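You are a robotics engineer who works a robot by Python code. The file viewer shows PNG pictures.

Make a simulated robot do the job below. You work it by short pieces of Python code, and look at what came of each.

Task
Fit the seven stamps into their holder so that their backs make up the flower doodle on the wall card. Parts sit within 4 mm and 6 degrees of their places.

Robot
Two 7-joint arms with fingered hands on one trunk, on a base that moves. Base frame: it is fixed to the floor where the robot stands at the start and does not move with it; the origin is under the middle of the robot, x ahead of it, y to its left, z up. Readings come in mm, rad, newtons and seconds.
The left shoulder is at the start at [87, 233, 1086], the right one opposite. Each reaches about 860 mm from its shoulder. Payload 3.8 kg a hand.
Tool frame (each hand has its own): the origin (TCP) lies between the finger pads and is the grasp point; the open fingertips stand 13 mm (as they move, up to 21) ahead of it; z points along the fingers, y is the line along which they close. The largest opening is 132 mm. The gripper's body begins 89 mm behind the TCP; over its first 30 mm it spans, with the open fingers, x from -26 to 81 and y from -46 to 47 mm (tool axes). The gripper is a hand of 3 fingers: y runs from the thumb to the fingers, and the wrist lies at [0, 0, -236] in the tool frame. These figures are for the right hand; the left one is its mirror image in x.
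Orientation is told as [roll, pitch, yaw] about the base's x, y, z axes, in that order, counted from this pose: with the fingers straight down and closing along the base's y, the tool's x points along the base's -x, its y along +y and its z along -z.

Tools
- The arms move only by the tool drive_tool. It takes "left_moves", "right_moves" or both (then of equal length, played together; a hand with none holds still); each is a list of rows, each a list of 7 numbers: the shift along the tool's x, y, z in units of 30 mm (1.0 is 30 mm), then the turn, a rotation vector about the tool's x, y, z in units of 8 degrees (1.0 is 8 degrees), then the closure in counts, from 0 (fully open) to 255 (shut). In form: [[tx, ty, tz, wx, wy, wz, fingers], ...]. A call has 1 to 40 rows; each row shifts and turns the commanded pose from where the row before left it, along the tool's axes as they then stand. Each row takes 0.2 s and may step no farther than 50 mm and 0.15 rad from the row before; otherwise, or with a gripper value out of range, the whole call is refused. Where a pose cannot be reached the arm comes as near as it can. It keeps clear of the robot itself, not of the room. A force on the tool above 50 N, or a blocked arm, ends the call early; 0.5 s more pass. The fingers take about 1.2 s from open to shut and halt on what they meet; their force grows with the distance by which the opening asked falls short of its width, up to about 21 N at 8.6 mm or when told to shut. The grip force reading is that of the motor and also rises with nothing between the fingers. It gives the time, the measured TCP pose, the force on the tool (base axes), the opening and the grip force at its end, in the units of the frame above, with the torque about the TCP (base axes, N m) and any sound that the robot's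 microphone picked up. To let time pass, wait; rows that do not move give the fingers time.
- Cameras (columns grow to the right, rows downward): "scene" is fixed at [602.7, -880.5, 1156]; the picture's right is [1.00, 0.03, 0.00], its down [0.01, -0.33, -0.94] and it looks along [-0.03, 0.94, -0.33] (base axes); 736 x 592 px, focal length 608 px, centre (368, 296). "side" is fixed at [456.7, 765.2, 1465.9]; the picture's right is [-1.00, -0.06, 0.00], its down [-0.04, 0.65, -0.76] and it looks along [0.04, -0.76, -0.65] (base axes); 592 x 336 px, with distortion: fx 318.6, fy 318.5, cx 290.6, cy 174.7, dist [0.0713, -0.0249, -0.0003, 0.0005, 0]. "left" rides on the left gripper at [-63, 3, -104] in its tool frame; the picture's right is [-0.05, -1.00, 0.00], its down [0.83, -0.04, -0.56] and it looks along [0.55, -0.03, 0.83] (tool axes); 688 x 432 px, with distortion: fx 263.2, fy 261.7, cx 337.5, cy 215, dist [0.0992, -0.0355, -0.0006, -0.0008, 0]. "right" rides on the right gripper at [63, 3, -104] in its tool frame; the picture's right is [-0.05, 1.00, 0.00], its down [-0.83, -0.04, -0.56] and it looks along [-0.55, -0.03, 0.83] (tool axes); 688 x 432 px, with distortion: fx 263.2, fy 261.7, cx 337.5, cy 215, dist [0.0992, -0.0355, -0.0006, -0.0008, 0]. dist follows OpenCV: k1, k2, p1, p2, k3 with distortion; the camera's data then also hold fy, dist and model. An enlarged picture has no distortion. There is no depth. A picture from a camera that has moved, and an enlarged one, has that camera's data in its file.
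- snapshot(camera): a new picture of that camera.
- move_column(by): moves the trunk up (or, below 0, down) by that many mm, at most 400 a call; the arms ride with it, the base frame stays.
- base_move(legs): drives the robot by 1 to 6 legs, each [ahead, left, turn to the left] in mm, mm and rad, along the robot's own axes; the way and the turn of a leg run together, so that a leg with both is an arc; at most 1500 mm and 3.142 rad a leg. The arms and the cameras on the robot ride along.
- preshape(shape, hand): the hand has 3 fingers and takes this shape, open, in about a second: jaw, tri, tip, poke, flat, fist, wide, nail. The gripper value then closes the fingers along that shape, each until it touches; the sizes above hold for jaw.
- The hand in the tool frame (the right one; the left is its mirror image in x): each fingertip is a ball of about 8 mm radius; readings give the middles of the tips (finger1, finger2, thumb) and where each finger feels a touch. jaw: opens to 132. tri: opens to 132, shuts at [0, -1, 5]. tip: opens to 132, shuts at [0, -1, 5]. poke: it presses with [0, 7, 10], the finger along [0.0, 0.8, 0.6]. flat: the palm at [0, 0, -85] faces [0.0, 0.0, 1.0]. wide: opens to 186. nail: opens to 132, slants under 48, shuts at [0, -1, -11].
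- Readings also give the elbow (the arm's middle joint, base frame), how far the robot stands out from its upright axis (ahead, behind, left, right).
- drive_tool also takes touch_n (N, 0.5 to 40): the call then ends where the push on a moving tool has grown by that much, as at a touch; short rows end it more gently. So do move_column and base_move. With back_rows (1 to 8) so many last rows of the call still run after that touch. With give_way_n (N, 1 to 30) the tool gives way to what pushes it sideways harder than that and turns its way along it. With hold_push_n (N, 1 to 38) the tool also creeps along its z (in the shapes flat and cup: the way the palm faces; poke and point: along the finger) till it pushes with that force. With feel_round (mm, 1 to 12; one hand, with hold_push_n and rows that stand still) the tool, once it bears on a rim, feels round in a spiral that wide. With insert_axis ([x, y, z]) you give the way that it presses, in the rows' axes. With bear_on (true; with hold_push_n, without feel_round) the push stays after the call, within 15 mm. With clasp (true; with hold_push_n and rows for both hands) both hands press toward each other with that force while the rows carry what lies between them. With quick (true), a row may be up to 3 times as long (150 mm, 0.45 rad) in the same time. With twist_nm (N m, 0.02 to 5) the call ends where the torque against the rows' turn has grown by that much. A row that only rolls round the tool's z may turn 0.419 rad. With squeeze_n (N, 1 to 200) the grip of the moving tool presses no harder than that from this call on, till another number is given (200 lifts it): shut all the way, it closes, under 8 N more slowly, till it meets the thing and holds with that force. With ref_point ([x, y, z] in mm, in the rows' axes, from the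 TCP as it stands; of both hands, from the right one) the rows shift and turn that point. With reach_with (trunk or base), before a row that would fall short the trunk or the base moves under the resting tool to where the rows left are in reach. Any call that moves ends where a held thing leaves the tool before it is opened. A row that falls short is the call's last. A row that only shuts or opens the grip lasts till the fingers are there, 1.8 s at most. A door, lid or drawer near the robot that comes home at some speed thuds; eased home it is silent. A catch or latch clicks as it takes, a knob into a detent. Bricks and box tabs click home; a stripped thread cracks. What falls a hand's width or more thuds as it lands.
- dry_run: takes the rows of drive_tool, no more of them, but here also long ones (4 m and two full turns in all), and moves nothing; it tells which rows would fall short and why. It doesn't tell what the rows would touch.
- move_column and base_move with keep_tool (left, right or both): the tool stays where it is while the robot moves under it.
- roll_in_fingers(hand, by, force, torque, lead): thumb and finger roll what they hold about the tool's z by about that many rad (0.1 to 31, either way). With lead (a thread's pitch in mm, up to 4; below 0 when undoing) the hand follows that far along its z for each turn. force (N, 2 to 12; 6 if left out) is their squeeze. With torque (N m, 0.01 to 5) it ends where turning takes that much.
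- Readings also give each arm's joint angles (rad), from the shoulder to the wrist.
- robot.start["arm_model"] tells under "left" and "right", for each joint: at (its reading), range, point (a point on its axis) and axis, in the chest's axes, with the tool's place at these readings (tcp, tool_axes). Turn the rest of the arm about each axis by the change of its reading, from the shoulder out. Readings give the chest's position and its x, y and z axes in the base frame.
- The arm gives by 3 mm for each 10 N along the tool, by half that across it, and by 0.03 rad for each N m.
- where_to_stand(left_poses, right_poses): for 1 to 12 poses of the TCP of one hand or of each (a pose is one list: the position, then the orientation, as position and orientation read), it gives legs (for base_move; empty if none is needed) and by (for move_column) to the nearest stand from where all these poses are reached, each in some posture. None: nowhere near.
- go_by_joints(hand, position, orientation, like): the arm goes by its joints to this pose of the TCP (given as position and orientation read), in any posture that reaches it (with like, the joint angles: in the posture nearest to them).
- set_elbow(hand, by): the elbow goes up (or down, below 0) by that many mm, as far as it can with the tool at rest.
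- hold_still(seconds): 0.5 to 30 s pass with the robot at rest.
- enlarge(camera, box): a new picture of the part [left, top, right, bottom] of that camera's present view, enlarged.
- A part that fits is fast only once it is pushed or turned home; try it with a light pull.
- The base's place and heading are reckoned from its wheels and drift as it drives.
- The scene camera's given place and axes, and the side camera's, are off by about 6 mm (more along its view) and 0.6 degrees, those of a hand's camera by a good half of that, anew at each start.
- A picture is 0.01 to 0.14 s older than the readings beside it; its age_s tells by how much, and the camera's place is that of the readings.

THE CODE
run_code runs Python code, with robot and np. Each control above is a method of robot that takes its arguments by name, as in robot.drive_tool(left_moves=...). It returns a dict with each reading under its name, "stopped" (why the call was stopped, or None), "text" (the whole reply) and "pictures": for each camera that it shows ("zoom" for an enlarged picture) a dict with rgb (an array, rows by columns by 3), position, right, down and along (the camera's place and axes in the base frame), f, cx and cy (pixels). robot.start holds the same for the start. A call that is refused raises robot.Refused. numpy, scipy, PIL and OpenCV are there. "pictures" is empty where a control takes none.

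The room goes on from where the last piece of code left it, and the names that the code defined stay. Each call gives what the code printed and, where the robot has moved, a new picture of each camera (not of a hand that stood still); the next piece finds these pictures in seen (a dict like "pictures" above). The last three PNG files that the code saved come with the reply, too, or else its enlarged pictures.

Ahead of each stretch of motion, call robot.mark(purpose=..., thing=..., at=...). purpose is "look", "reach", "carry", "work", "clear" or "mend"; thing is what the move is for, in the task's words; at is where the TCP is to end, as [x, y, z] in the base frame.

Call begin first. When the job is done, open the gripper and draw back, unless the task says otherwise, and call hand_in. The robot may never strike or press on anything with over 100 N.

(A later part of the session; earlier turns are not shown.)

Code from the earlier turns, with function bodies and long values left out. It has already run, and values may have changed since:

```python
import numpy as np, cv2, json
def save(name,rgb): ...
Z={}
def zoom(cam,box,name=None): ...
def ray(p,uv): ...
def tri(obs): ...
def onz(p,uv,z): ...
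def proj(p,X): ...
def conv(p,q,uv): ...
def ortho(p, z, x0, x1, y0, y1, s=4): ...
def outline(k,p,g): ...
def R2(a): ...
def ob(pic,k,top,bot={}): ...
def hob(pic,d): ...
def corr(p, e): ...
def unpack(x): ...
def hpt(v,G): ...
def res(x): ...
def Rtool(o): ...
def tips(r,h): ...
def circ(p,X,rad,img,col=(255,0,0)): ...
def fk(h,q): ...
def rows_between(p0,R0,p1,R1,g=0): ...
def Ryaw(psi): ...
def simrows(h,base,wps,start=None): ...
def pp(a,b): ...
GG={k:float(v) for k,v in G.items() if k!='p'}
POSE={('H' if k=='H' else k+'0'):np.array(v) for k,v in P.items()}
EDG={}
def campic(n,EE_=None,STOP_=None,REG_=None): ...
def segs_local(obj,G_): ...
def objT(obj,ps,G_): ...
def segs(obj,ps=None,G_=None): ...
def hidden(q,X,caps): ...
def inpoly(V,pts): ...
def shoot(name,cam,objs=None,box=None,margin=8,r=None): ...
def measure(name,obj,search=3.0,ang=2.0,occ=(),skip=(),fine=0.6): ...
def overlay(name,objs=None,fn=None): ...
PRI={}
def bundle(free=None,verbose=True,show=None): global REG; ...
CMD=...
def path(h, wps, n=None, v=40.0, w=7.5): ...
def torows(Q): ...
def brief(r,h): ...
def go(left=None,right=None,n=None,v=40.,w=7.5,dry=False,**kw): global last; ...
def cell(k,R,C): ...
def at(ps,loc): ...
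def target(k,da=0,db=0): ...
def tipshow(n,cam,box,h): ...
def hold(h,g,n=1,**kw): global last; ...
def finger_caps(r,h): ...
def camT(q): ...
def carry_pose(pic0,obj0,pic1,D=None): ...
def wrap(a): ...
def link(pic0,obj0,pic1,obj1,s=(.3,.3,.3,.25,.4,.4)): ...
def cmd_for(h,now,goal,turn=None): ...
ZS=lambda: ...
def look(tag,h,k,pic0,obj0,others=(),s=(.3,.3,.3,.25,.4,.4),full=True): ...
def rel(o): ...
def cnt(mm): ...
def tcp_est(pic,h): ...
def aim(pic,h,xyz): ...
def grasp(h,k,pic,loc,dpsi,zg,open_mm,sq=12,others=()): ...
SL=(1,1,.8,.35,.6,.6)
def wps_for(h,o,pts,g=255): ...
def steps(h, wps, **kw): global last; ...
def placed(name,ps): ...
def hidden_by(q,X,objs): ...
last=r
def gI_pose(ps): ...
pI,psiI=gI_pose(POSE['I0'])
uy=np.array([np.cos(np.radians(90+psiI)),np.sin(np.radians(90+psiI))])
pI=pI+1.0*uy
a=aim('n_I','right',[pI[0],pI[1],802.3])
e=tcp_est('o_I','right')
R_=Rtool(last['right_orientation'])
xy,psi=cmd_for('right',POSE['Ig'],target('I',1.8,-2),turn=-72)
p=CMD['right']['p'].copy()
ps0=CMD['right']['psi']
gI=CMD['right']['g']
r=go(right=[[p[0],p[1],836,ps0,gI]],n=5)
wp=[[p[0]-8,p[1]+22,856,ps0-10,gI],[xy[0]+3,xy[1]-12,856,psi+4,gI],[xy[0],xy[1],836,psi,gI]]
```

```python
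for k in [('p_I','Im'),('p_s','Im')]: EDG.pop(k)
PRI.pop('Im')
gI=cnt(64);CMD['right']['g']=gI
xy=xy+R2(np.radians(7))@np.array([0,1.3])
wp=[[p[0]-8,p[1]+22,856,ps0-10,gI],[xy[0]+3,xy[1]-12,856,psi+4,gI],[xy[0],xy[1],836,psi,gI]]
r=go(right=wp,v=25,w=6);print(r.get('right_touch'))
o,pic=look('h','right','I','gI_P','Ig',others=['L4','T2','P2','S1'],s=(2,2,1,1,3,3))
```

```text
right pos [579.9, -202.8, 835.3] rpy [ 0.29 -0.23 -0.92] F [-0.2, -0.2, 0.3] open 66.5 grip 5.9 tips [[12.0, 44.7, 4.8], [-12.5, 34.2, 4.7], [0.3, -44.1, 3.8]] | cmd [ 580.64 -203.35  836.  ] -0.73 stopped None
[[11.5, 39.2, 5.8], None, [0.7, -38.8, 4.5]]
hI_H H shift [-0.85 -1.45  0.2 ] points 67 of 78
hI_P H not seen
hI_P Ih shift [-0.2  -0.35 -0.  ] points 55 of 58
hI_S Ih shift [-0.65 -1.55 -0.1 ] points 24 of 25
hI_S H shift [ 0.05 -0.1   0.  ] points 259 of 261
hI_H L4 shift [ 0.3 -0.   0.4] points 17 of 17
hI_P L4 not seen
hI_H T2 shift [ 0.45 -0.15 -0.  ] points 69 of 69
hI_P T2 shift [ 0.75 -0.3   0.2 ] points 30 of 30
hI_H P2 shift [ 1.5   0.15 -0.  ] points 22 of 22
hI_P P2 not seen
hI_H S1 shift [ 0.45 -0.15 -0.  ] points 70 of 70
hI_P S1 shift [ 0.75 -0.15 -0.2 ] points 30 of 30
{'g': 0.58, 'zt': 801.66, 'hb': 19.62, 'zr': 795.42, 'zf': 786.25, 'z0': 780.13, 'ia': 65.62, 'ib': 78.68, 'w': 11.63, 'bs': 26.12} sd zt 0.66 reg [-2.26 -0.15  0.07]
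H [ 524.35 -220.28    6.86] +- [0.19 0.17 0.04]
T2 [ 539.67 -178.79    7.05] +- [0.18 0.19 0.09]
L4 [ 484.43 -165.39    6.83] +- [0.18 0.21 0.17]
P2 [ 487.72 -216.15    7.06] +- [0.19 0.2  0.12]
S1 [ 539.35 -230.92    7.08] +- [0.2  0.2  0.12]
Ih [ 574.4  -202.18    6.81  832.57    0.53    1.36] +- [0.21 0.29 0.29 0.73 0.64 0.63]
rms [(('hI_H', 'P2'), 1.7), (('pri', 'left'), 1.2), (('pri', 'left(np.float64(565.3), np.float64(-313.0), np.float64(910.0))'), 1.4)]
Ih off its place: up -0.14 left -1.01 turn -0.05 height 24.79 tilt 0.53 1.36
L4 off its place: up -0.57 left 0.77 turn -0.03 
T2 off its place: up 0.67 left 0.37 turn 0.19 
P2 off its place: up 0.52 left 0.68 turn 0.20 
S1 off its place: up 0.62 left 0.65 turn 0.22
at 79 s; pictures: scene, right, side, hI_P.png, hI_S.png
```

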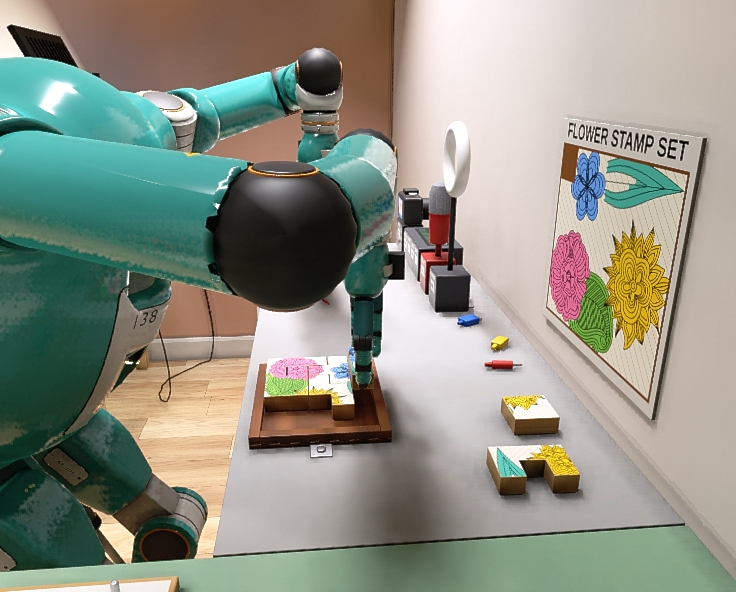

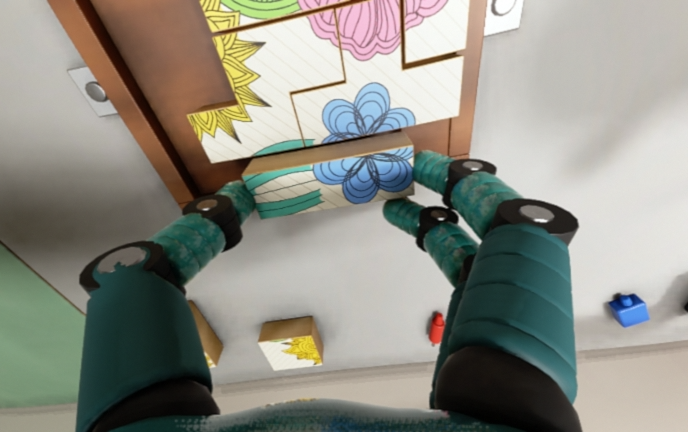

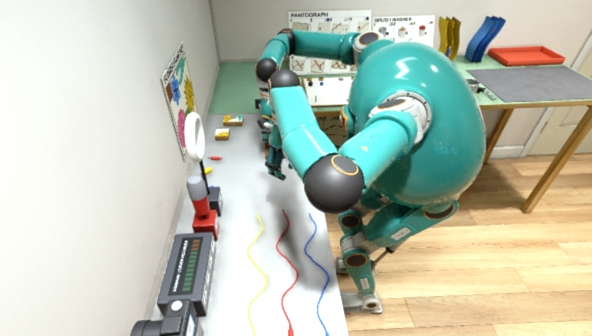

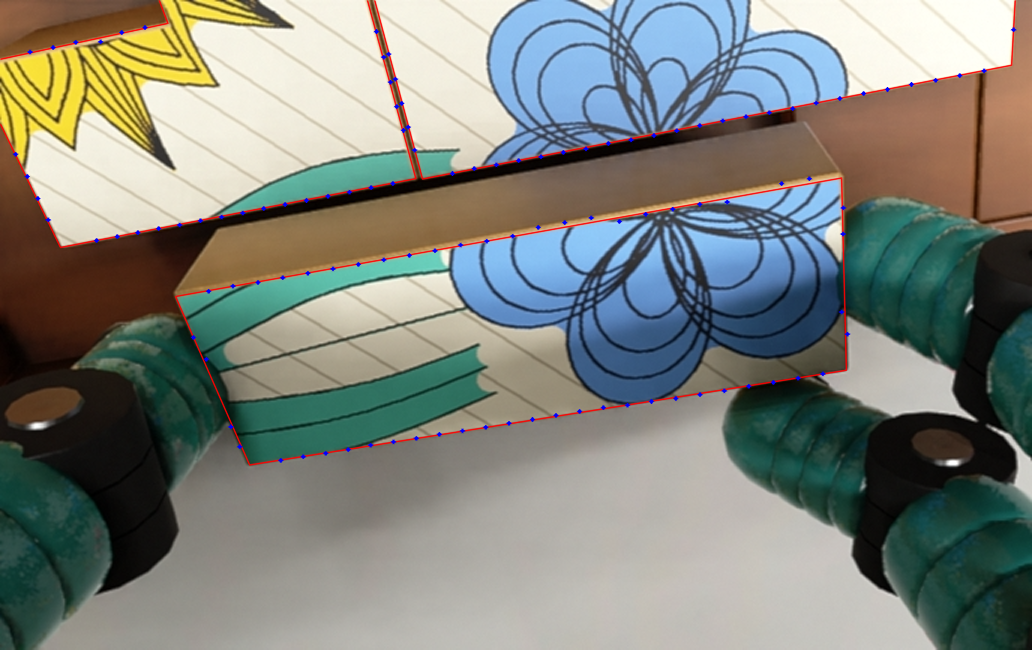

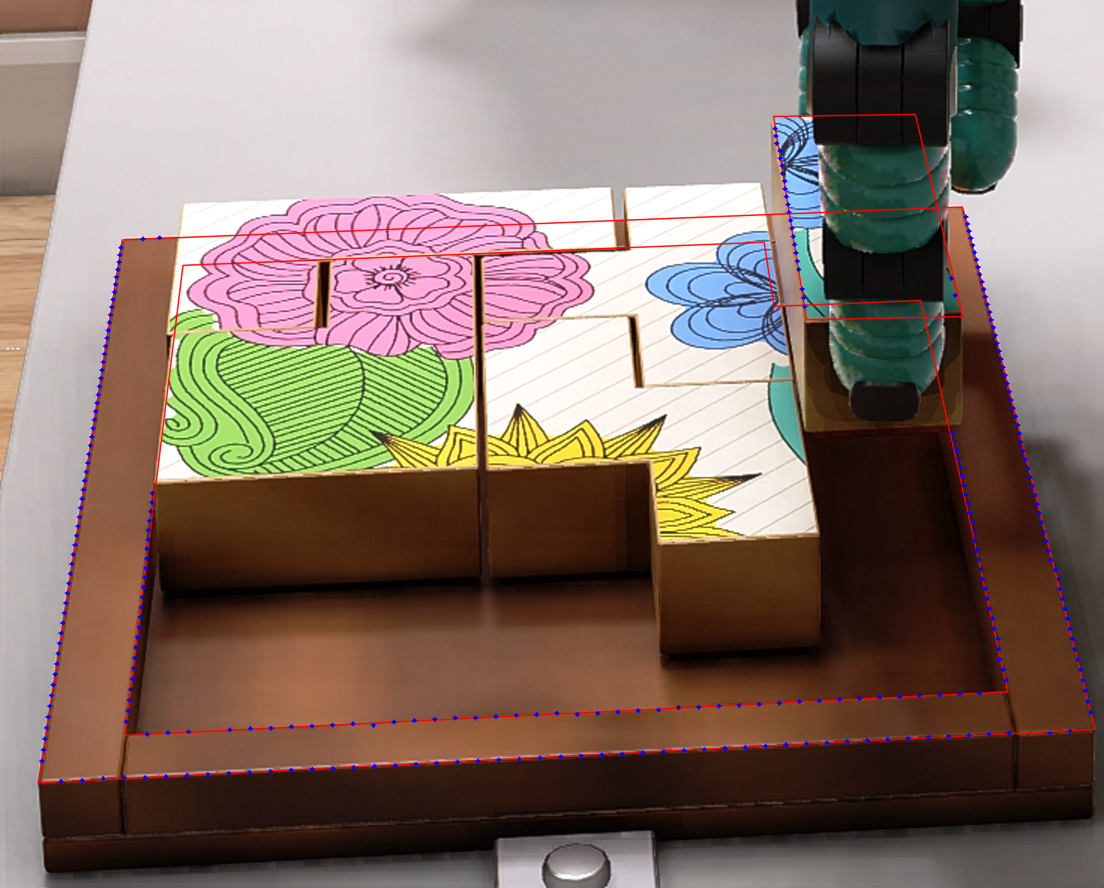

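```python
EDG.pop(('hI_H','P2'));measure('hI_H','H',1,.5,occ=['Ih','L4','T2','P2','S1'])
bundle(verbose=False);rel('Ih')
w=wps_for('right','Ih',[(1.3,-1.3,23.5,0),(2,-1.4,20.5,0),(2,-1.4,17,0),(1.6,-1.2,14,0),(1.0,-1,11.5,0)],g=gI)
r=steps('right',w,touch_n=3)
def look2(tag,h,k,pic0,obj0,others,s=SL,box=None):
    o=k+tag;nH,nP,nS=tag+k+'_H',tag+k+'_P',tag+k+'_S'
    shoot(nH,h,['H'],box=box);link(pic0,obj0,nH,o,s)
    shoot(nP,h,[o],margin=25);shoot(nS,'scene',[o,'H'],margin=4)
    al=[o]+list(others)
    measure(nP,o,2,2,occ=others)
    for x in others: measure(nH,x,2,1,occ=[o])
    bundle(verbose=False)
    for x in others: measure(nH,x,.6,.4,occ=[o],fine=.4);measure(nP,x,.6,.4,occ=[o],fine=.4)
    measure(nH,'H',.9,.4,occ=al);measure(nS,o,1.2,1,occ=others);measure(nS,'H',.6,.4,occ=al)
    bundle(show=['H']);[rel(x) for x in al];overlay(nH);overlay(nP);overlay(nS)
look2('i','right','I','hI_P','Ih',['T2','S1'])
```

```text
hI_H H shift [-0.7 -0.1  0.1] points 80 of 80
Ih off its place: up -0.13 left -0.96 turn -0.03 height 24.77 tilt 0.48 1.39
right pos [583.3, -203.1, 820.8] rpy [ 0.29 -0.23 -0.8 ] F [0.6, -1.0, -0.5] open 66.5 grip 6.6 tips [[11.6, 44.0, 5.4], [-12.5, 34.2, 4.7], [-0.4, -44.5, 4.9]] | cmd [ 581.76 -203.25  822.73] -0.7 stopped None
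mean None touch [[11.0, 38.1, 6.1], None, [1.6, -37.7, 4.0]]
iI_P Ii shift [-0.05 -0.35  0.2 ] points 55 of 58
iI_H T2 shift [ 0.25 -1.25 -0.  ] points 61 of 63
iI_H S1 shift [ 0.25 -1.1  -0.2 ] points 70 of 70
iI_H T2 shift [0. 0. 0.] points 63 of 63
iI_P T2 shift [0.15 0.   0.  ] points 30 of 30
iI_H S1 shift [0. 0. 0.] points 70 of 70
iI_P S1 shift [0. 0. 0.] points 29 of 29
iI_H H shift [-0.3  -0.15  0.  ] points 82 of 87
iI_S Ii shift [-0.    0.15 -0.2 ] points 24 of 24
iI_S H shift [0. 0. 0.] points 273 of 311
{'g': 0.58, 'zt': 801.65, 'hb': 19.63, 'zr': 795.41, 'zf': 786.24, 'z0': 780.11, 'ia': 65.63, 'ib': 78.69, 'w': 11.63, 'bs': 26.12} sd zt 0.66 reg [-2.24 -0.26  0.07]
H [ 524.28 -220.32    6.85] +- [0.18 0.17 0.04]
rms [(('pri', 'left'), 1.2), (('pri', 'left(np.float64(565.3), np.float64(-313.0), np.float64(910.0))'), 1.4)]
Ii off its place: up 1.95 left -1.20 turn 0.15 height 11.09 tilt 0.34 1.27
T2 off its place: up 0.69 left 0.36 turn 0.19 
S1 off its place: up 0.68 left 0.72 turn 0.23
at 80 s; pictures: scene, right, side, iI_H.png, iI_P.png, iI_S.png
```

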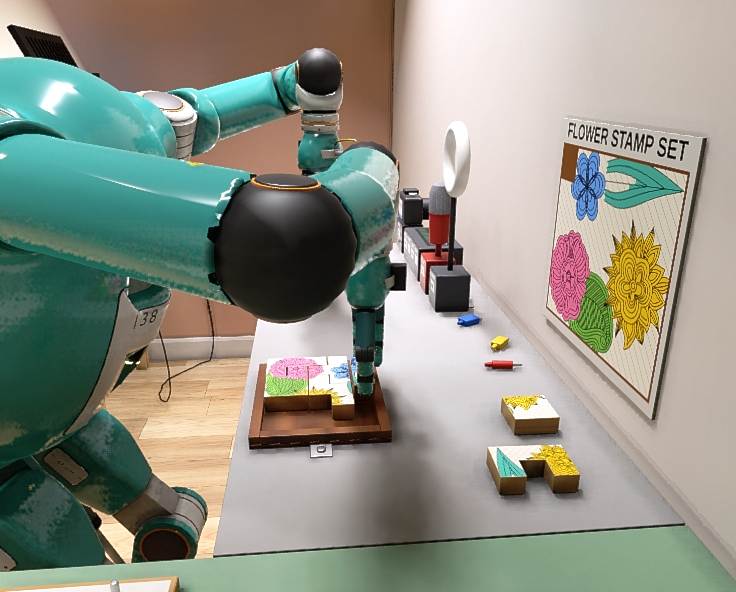

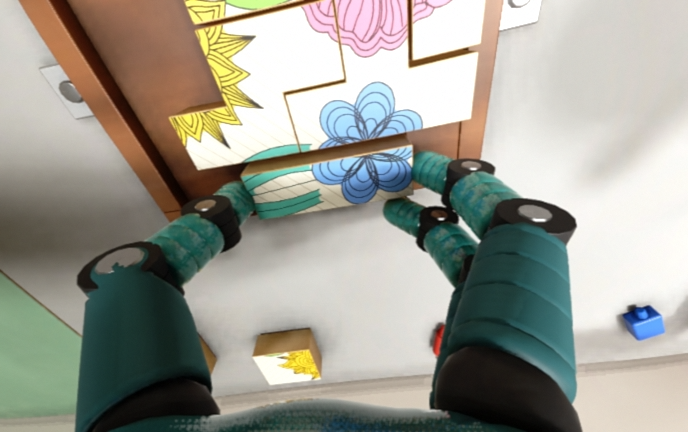

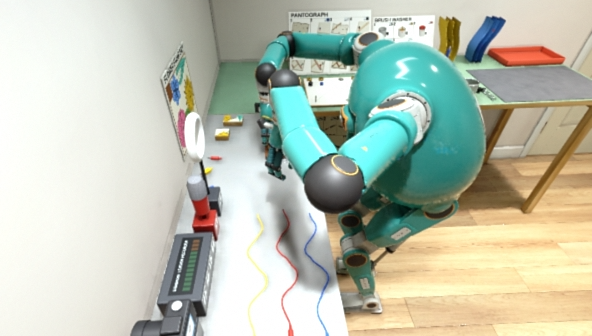

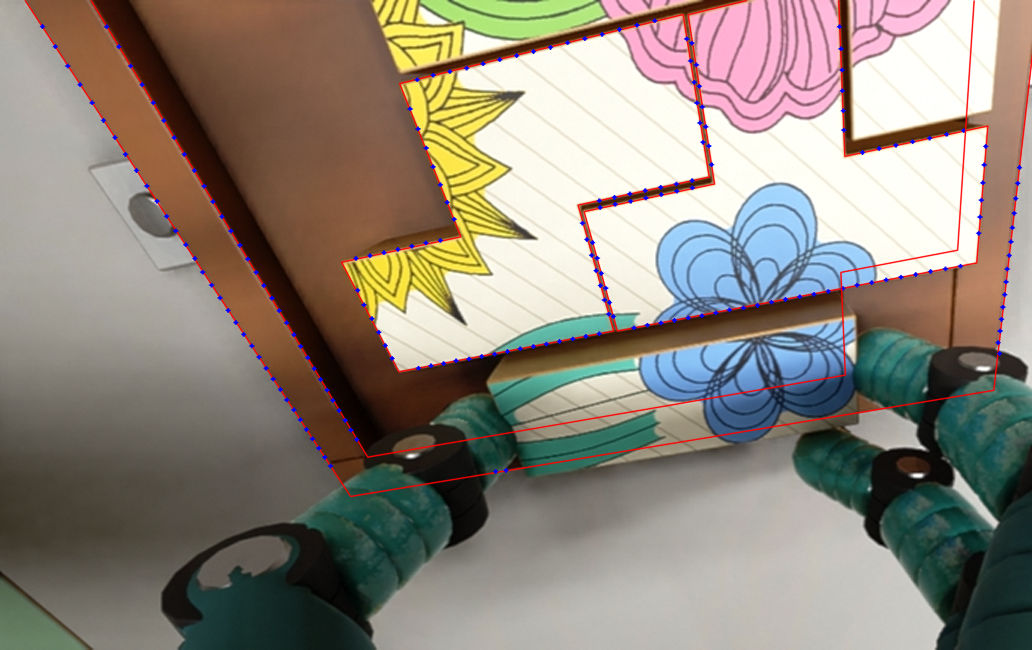

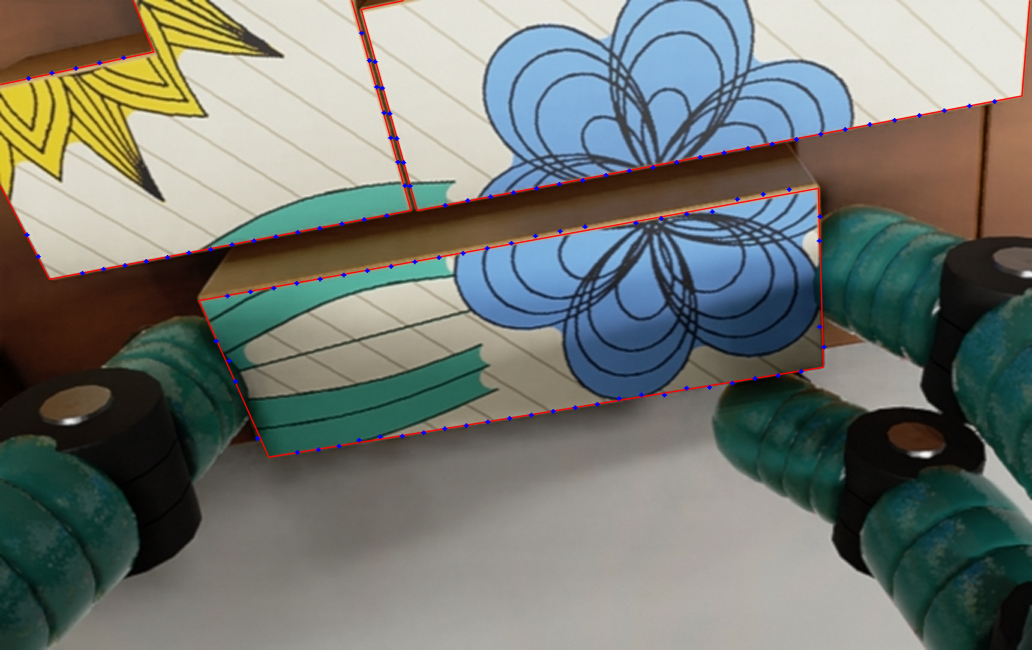

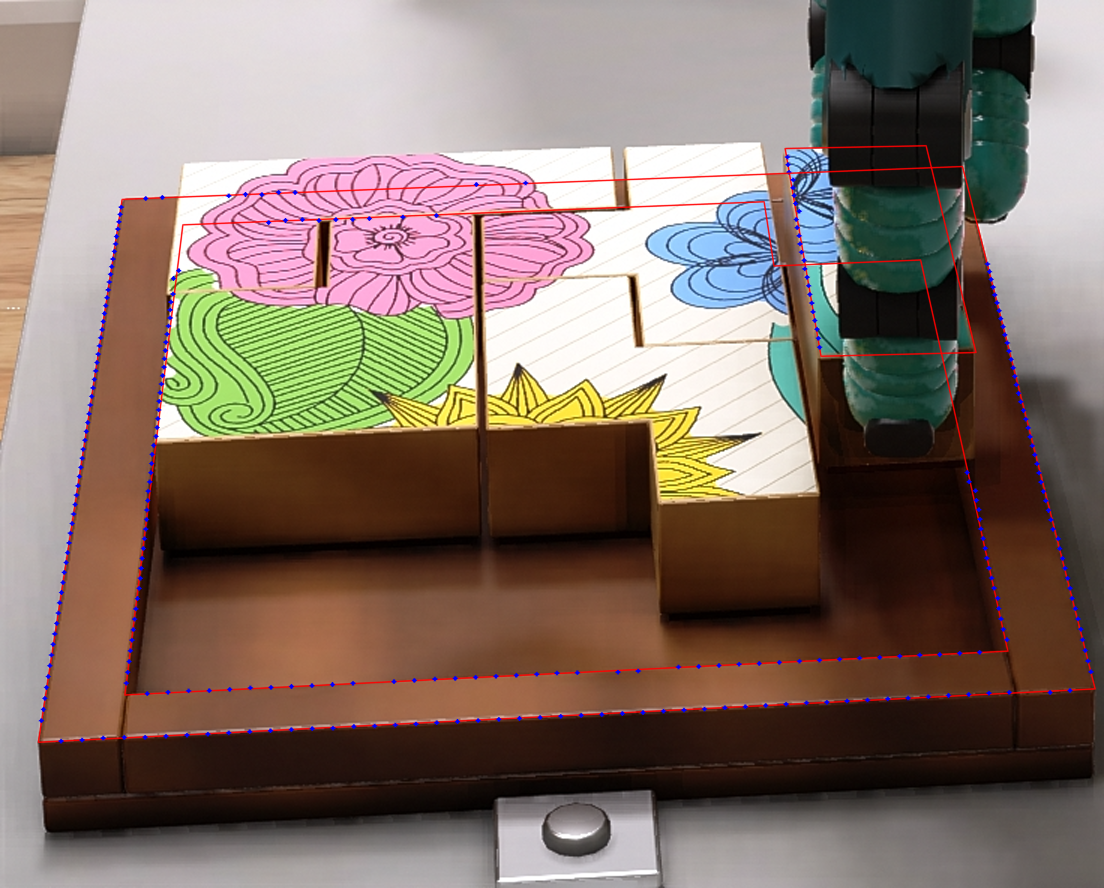

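```python
EDG.pop(('iI_S','H'))
w=wps_for('right','Ii',[(0.7,-1,10.8,0),(0.3,-.9,10,0),(0.3,-.8,8,0),(0.3,-.6,6,0),(0.3,-.2,4,0),(0.3,0.2,2.2,0),(0.3,0.3,0.6,0)],g=gI)
r=steps('right',w,touch_n=3)
placed('T3',POSE['T2']);placed('S2',POSE['S1'])
look2('j','right','I','iI_P','Ii',['T3','S2','L4','P2'])
```

```text
right pos [580.7, -199.7, 810.3] rpy [ 0.29 -0.23 -0.92] F [0.0, -0.9, 0.3] open 67.1 grip 6.2 tips [[11.5, 43.6, 6.2], [-12.5, 34.2, 4.7], [-0.4, -44.5, 4.9]] | cmd [ 579.95 -201.97  812.24] -0.86 stopped None
mean None touch [[10.8, 38.2, 5.2], None, [0.8, -38.4, 4.3]]
jI_P Ij shift [ 0.25 -0.2  -0.2 ] points 45 of 58
jI_H T3 shift [-0.8  -0.05 -0.4 ] points 64 of 67
jI_H S2 shift [-0.8  -0.05 -0.4 ] points 70 of 70
jI_H L4 shift [-0.5  0.1  0.6] points 16 of 16
jI_H P2 shift [ 0.55  0.7  -0.  ] points 19 of 19
jI_H T3 shift [0. 0. 0.] points 64 of 64
jI_P T3 shift [0.15 0.   0.  ] points 34 of 34
jI_H S2 shift [0. 0. 0.] points 70 of 70
jI_P S2 shift [0.   0.15 0.2 ] points 31 of 31
jI_H L4 shift [-0.6  -0.15  0.4 ] points 16 of 16
jI_P L4 not seen
jI_H P2 shift [ 0.   0.3 -0.2] points 21 of 21
jI_P P2 not seen
jI_H H shift [-0.9  -0.45  0.  ] points 99 of 99
jI_S Ij shift [ 0.15 -0.6   0.6 ] points 22 of 25
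jI_S H shift [0. 0. 0.] points 242 of 246
{'g': 0.58, 'zt': 801.66, 'hb': 19.63, 'zr': 795.43, 'zf': 786.25, 'z0': 780.13, 'ia': 65.62, 'ib': 78.71, 'w': 11.63, 'bs': 26.13} sd zt 0.66 reg [-2.21 -0.21  0.07]
H [ 524.3  -220.34    6.85] +- [0.18 0.17 0.04]
rms [(('pri', 'left'), 1.2), (('pri', 'left(np.float64(565.3), np.float64(-313.0), np.float64(910.0))'), 1.4)]
Ij off its place: up -0.94 left 0.51 turn -0.10 height 0.95 tilt 0.36 -0.06
T3 off its place: up -0.27 left 0.34 turn -0.11 
S2 off its place: up -0.33 left 0.71 turn -0.02 
L4 off its place: up -0.60 left 0.75 turn 0.02 
P2 off its place: up 0.54 left 0.67 turn 0.22
at 82 s; pictures: scene, right, side, jI_H.png, jI_P.png, jI_S.png
```

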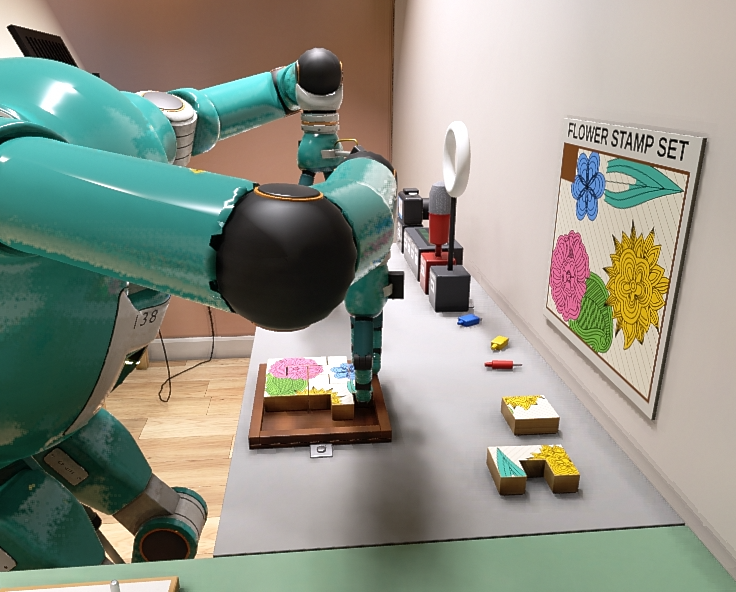

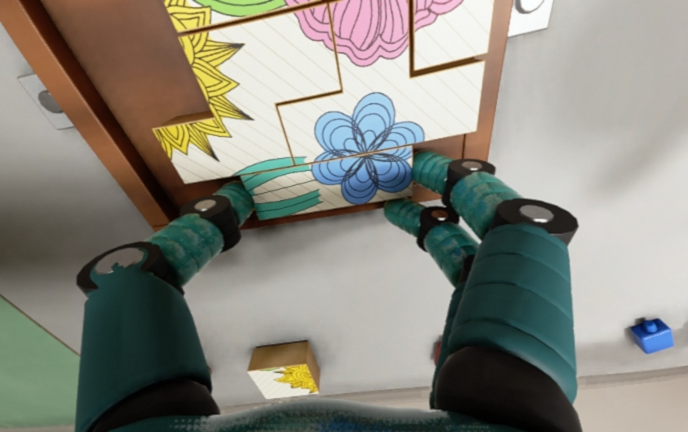

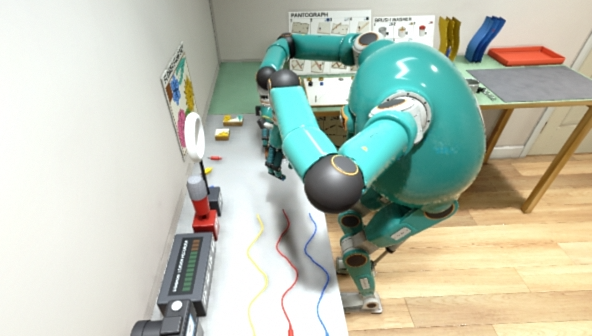

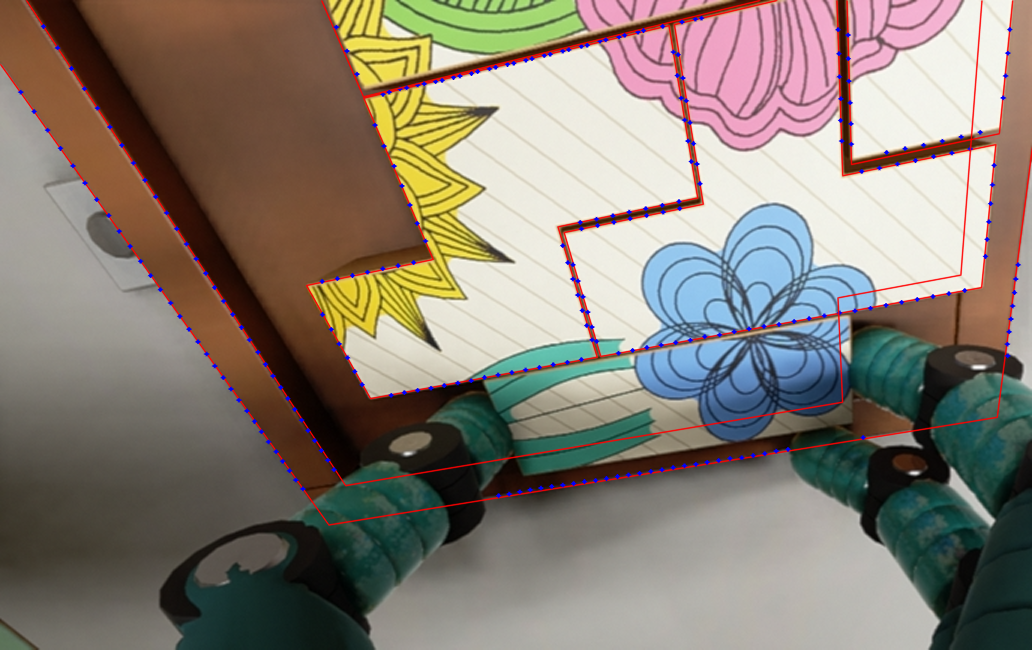

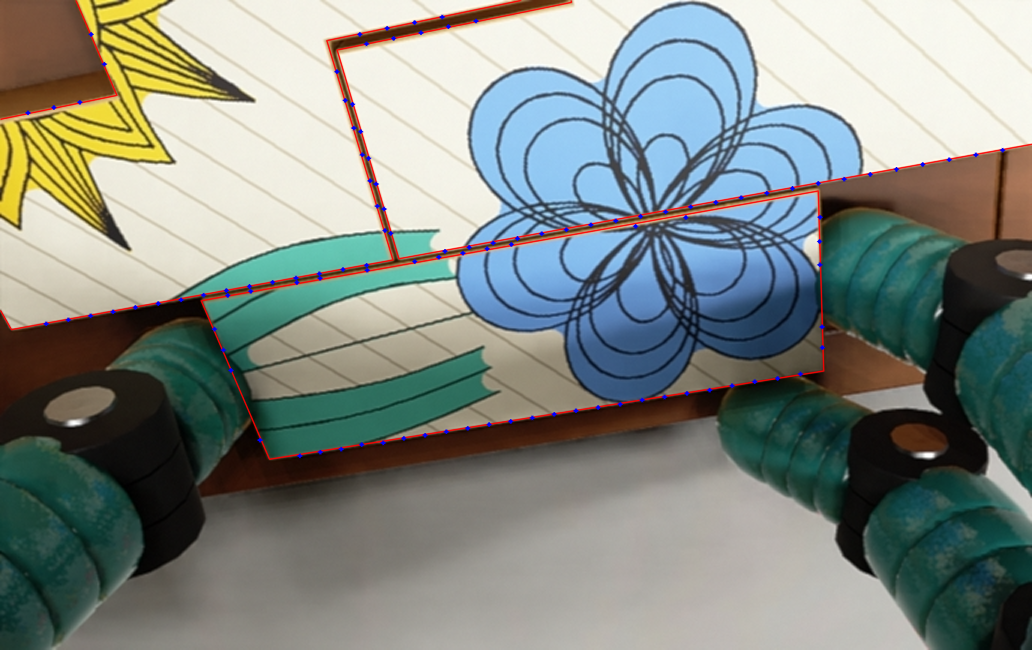

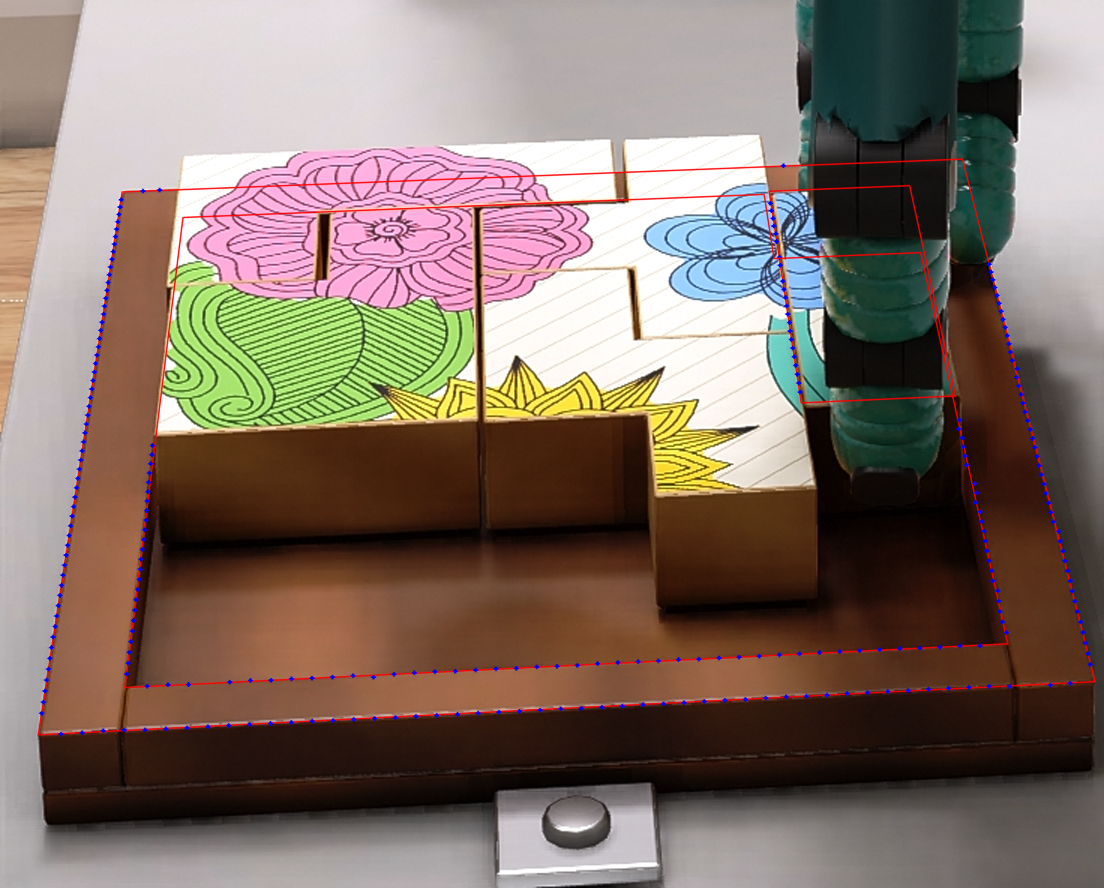

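```python
for k in [('jI_H','L4'),('jI_H','P2')]: EDG.pop(k)
p=CMD['right']['p'].copy();psi=CMD['right']['psi']
robot.mark(purpose="clear",thing="straight blue and teal stamp",at=[float(p[0]),float(p[1]),840])
r=hold('right',cnt(83));g=CMD['right']['g']
r=go(right=[[p[0],p[1],840,psi,g]],n=4)
gU=cell('U',1.5,5.03);pU=at(POSE['U0'],gU);psiU=POSE['U0'][2]+90-360;print(pU,psiU)
robot.mark(purpose="reach",thing="U-shaped stamp",at=[float(pU[0]),float(pU[1]),838])
wp=[[p[0]+20,p[1]-20,858,psi-10,g],[pU[0]-12,pU[1]+10,858,psiU+5,cnt(94)],[pU[0],pU[1],838,psiU,cnt(94)]]
go(right=wp,dry=True)
r=go(right=wp)
shoot('q_U','right',['U0'],margin=18);measure('q_U','U0',4)
placed('I1',POSE['Ij']);shoot('q_s','scene',['H'],margin=12)
al=['T3','L4','P2','S2','I1']
for x in al: measure('q_s',x,1.,.8,fine=.4)
bundle(show=['U0']);[rel(x) for x in al];overlay('q_U');overlay('q_s')
```

```text
right pos [580.7, -199.5, 810.5] rpy [ 0.29 -0.23 -0.8 ] F [-0.2, 0.2, -0.7] open 82.8 grip 0.1 tips [[11.5, 49.6, 6.5], [-12.6, 48.8, 5.6], [0.3, -50.5, 4.4]] | cmd [ 579.95 -201.97  812.24] -0.86 stopped None
right pos [579.8, -201.6, 838.7] rpy [ 0.46 -0.11 -0.86] F [0.0, 0.1, -0.5] open 82.8 grip 0.1 tips [[11.5, 49.6, 6.5], [-12.0, 49.3, 5.8], [0.3, -50.5, 4.4]] | cmd [ 579.95 -201.97  840.  ] -0.86 stopped None
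[ 749.54 -361.48] -85.35172600580933
13 every row is in reach
right fingertips at the last pose, as now bent (base frame): [[799.0, -345.0, 831.0], [801.0, -369.0, 831.0], [699.0, -365.0, 833.0]]
right pos [750.5, -362.0, 836.8] rpy [ -0.17   0.17 -85.43] F [-0.3, -0.1, -0.2] open 94.8 grip 0.0 tips [[11.9, 54.8, 5.8], [-11.7, 55.0, 6.0], [0.2, -55.9, 3.9]] | cmd [ 749.54 -361.48  838.  ] -85.35 stopped None
q_U U0 shift [-0.85 -0.55 -0.  ] points 77 of 87
q_s T3 shift [ 0.5  0.5 -0. ] points 58 of 70
q_s L4 shift [-0.1   0.35 -0.  ] points 56 of 74
q_s P2 shift [ 0.05 -0.1  -0.  ] points 64 of 74
q_s S2 shift [ 0.65 -0.25 -0.  ] points 67 of 70
q_s I1 shift [0.65 0.05 0.2 ] points 47 of 60
{'g': 0.58, 'zt': 801.66, 'hb': 19.63, 'zr': 795.42, 'zf': 786.23, 'z0': 780.12, 'ia': 65.62, 'ib': 78.69, 'w': 11.63, 'bs': 26.13} sd zt 0.66 reg [-2.25 -0.26  0.07]
U0 [ 749.24 -359.69  184.65] +- [0.23 0.23 0.09]
rms [(('pri', 'scene'), 1.0), (('pri', 'left'), 1.3), (('pri', 'left(np.float64(565.3), np.float64(-313.0), np.float64(910.0))'), 1.4), (('pri', 'Ij'), 1.1)]
T3 off its place: up 0.28 left 0.43 turn -0.04 
L4 off its place: up -0.57 left 0.81 turn -0.04 
P2 off its place: up 0.48 left 0.63 turn 0.16 
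S2 off its place: up 0.29 left 0.75 turn -0.01 
I1 off its place: up -0.26 left 0.46 turn 0.00
at 88 s; pictures: scene, right, side, q_U.png, q_s.png
```

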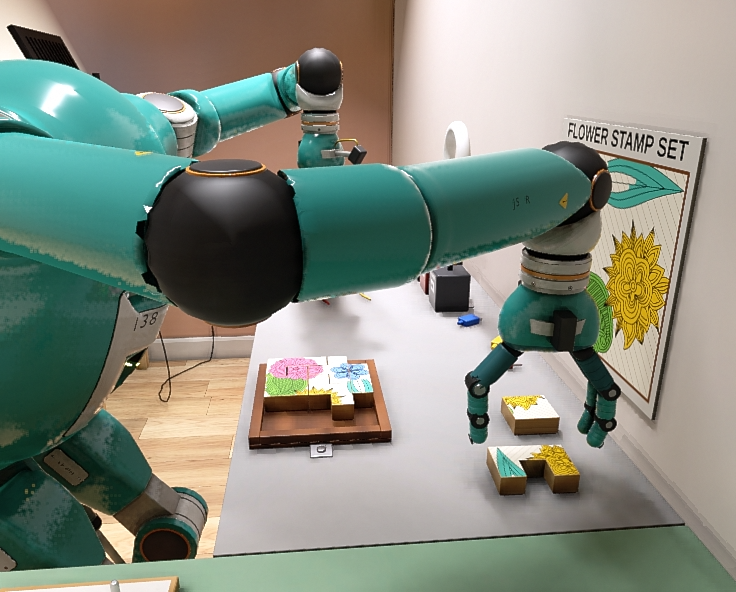

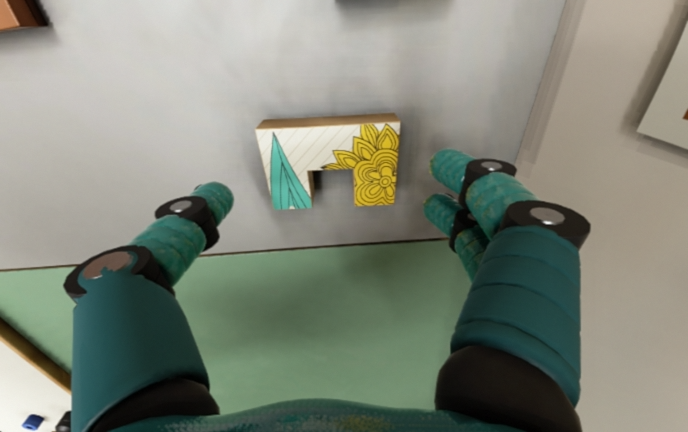

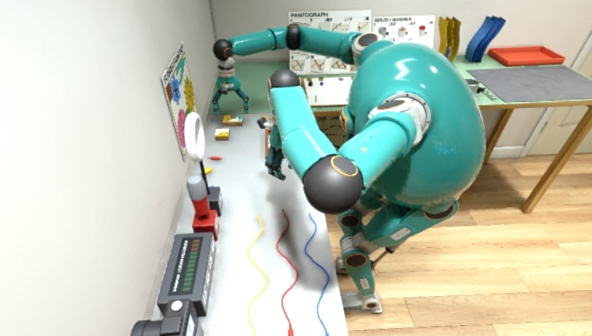

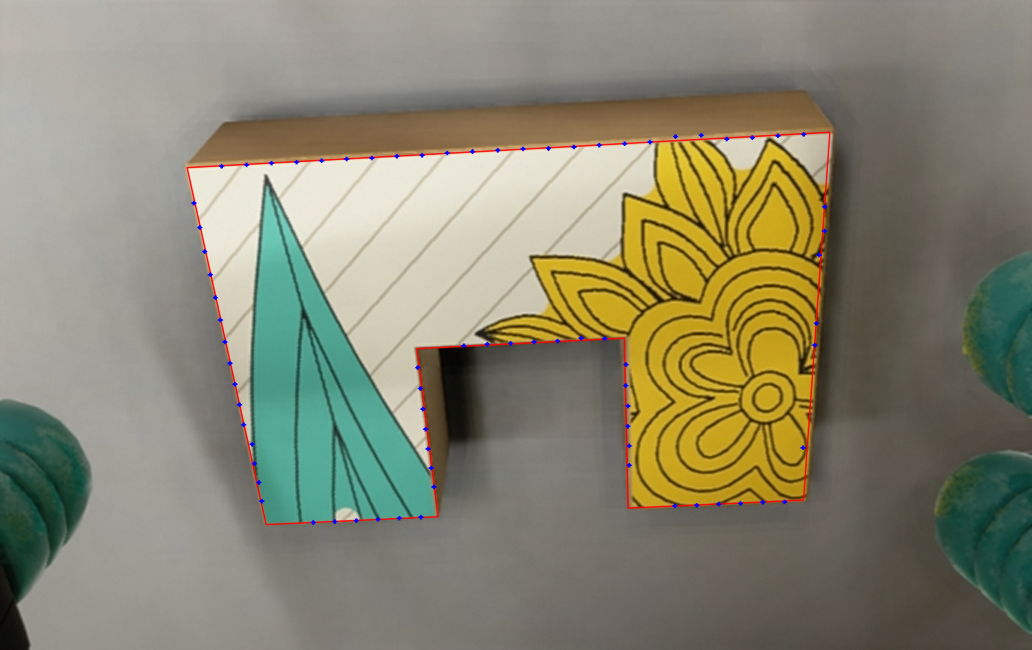

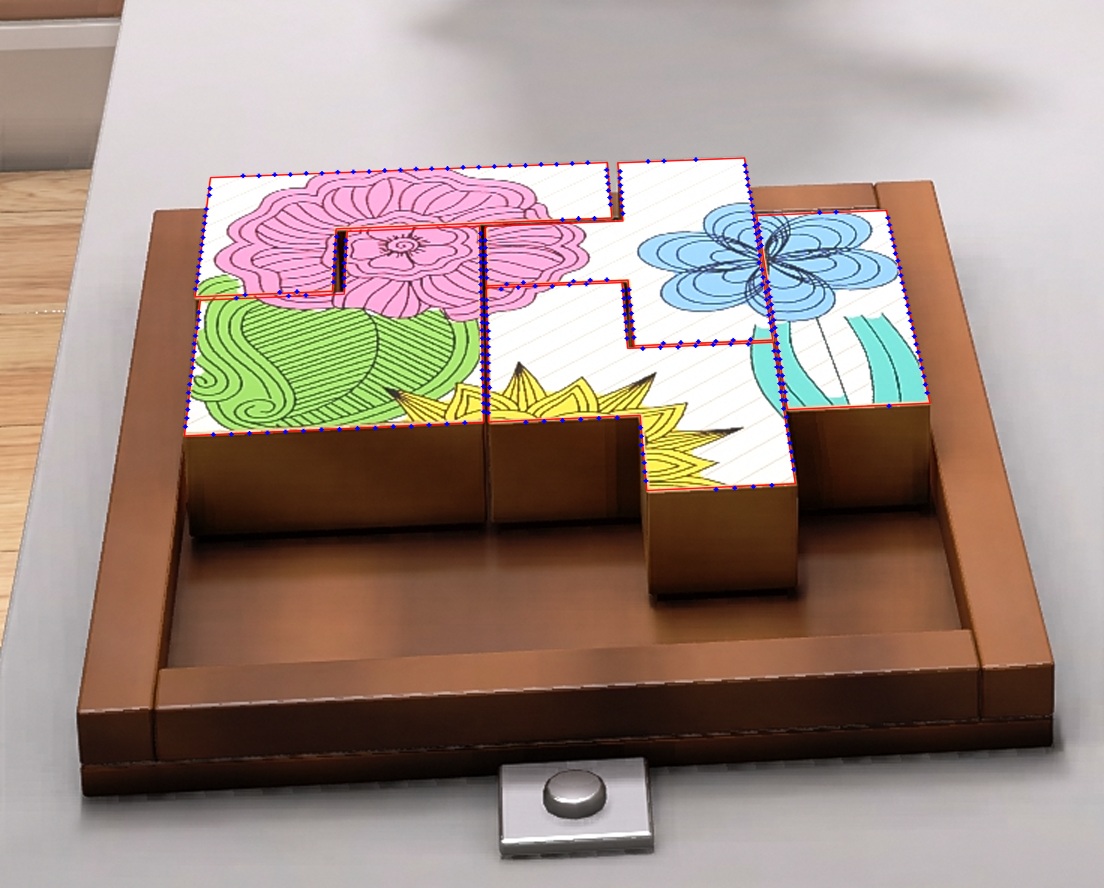

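```python
n=grasp('right','U','q_U',gU,90,802.3,90)
shoot('gU_s','scene',['Ug'],margin=30);measure('gU_s','Ug',3,3)
bundle(show=['Ug','U0']);overlay(n);overlay('gU_s')
```

```text
aim [ 748.28 -360.99  803.64] -85.34908016422384
right pos [747.4, -360.3, 802.2] rpy [  0.06   0.23 -85.26] F [-0.1, 0.6, -0.7] open 89.9 grip 0.0 tips [[12.3, 52.9, 5.3], [-12.3, 52.6, 5.4], [0.0, -54.5, 4.3]] | cmd [ 748.28 -360.99  803.64] -85.35 stopped None
right pos [747.4, -360.2, 802.6] rpy [  0.06   0.23 -85.26] F [1.2, -1.0, -0.2] open 72.2 grip 11.8 tips [[11.5, 43.9, 5.6], [-12.5, 42.8, 5.5], [0.6, -45.7, 3.6]] | cmd [ 748.28 -360.99  803.64] -85.35 stopped None
touch [[10.6, 36.9, 4.7], [-12.7, 37.4, 5.1], [0.7, -39.8, 3.0]]
gU_P Ug shift [-3.  -0.3  0.4] points 54 of 79
gU_s Ug shift [-3.  -0.3  0.2] points 65 of 75
{'g': 0.58, 'zt': 801.66, 'hb': 19.62, 'zr': 795.42, 'zf': 786.24, 'z0': 780.12, 'ia': 65.63, 'ib': 78.69, 'w': 11.63, 'bs': 26.13} sd zt 0.66 reg [-2.26 -0.26  0.07]
U0 [ 749.27 -359.67  184.66] +- [0.21 0.21 0.09]
Ug [ 746.09 -359.99  185.15] +- [0.23 0.23 0.16]
rms [(('pri', 'scene'), 1.0), (('pri', 'left'), 1.3), (('pri', 'left(np.float64(565.3), np.float64(-313.0), np.float64(910.0))'), 1.4), (('pri', 'Ij'), 1.1)]
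at 91 s; pictures: scene, right, side, gU_P.png, gU_s.png
```

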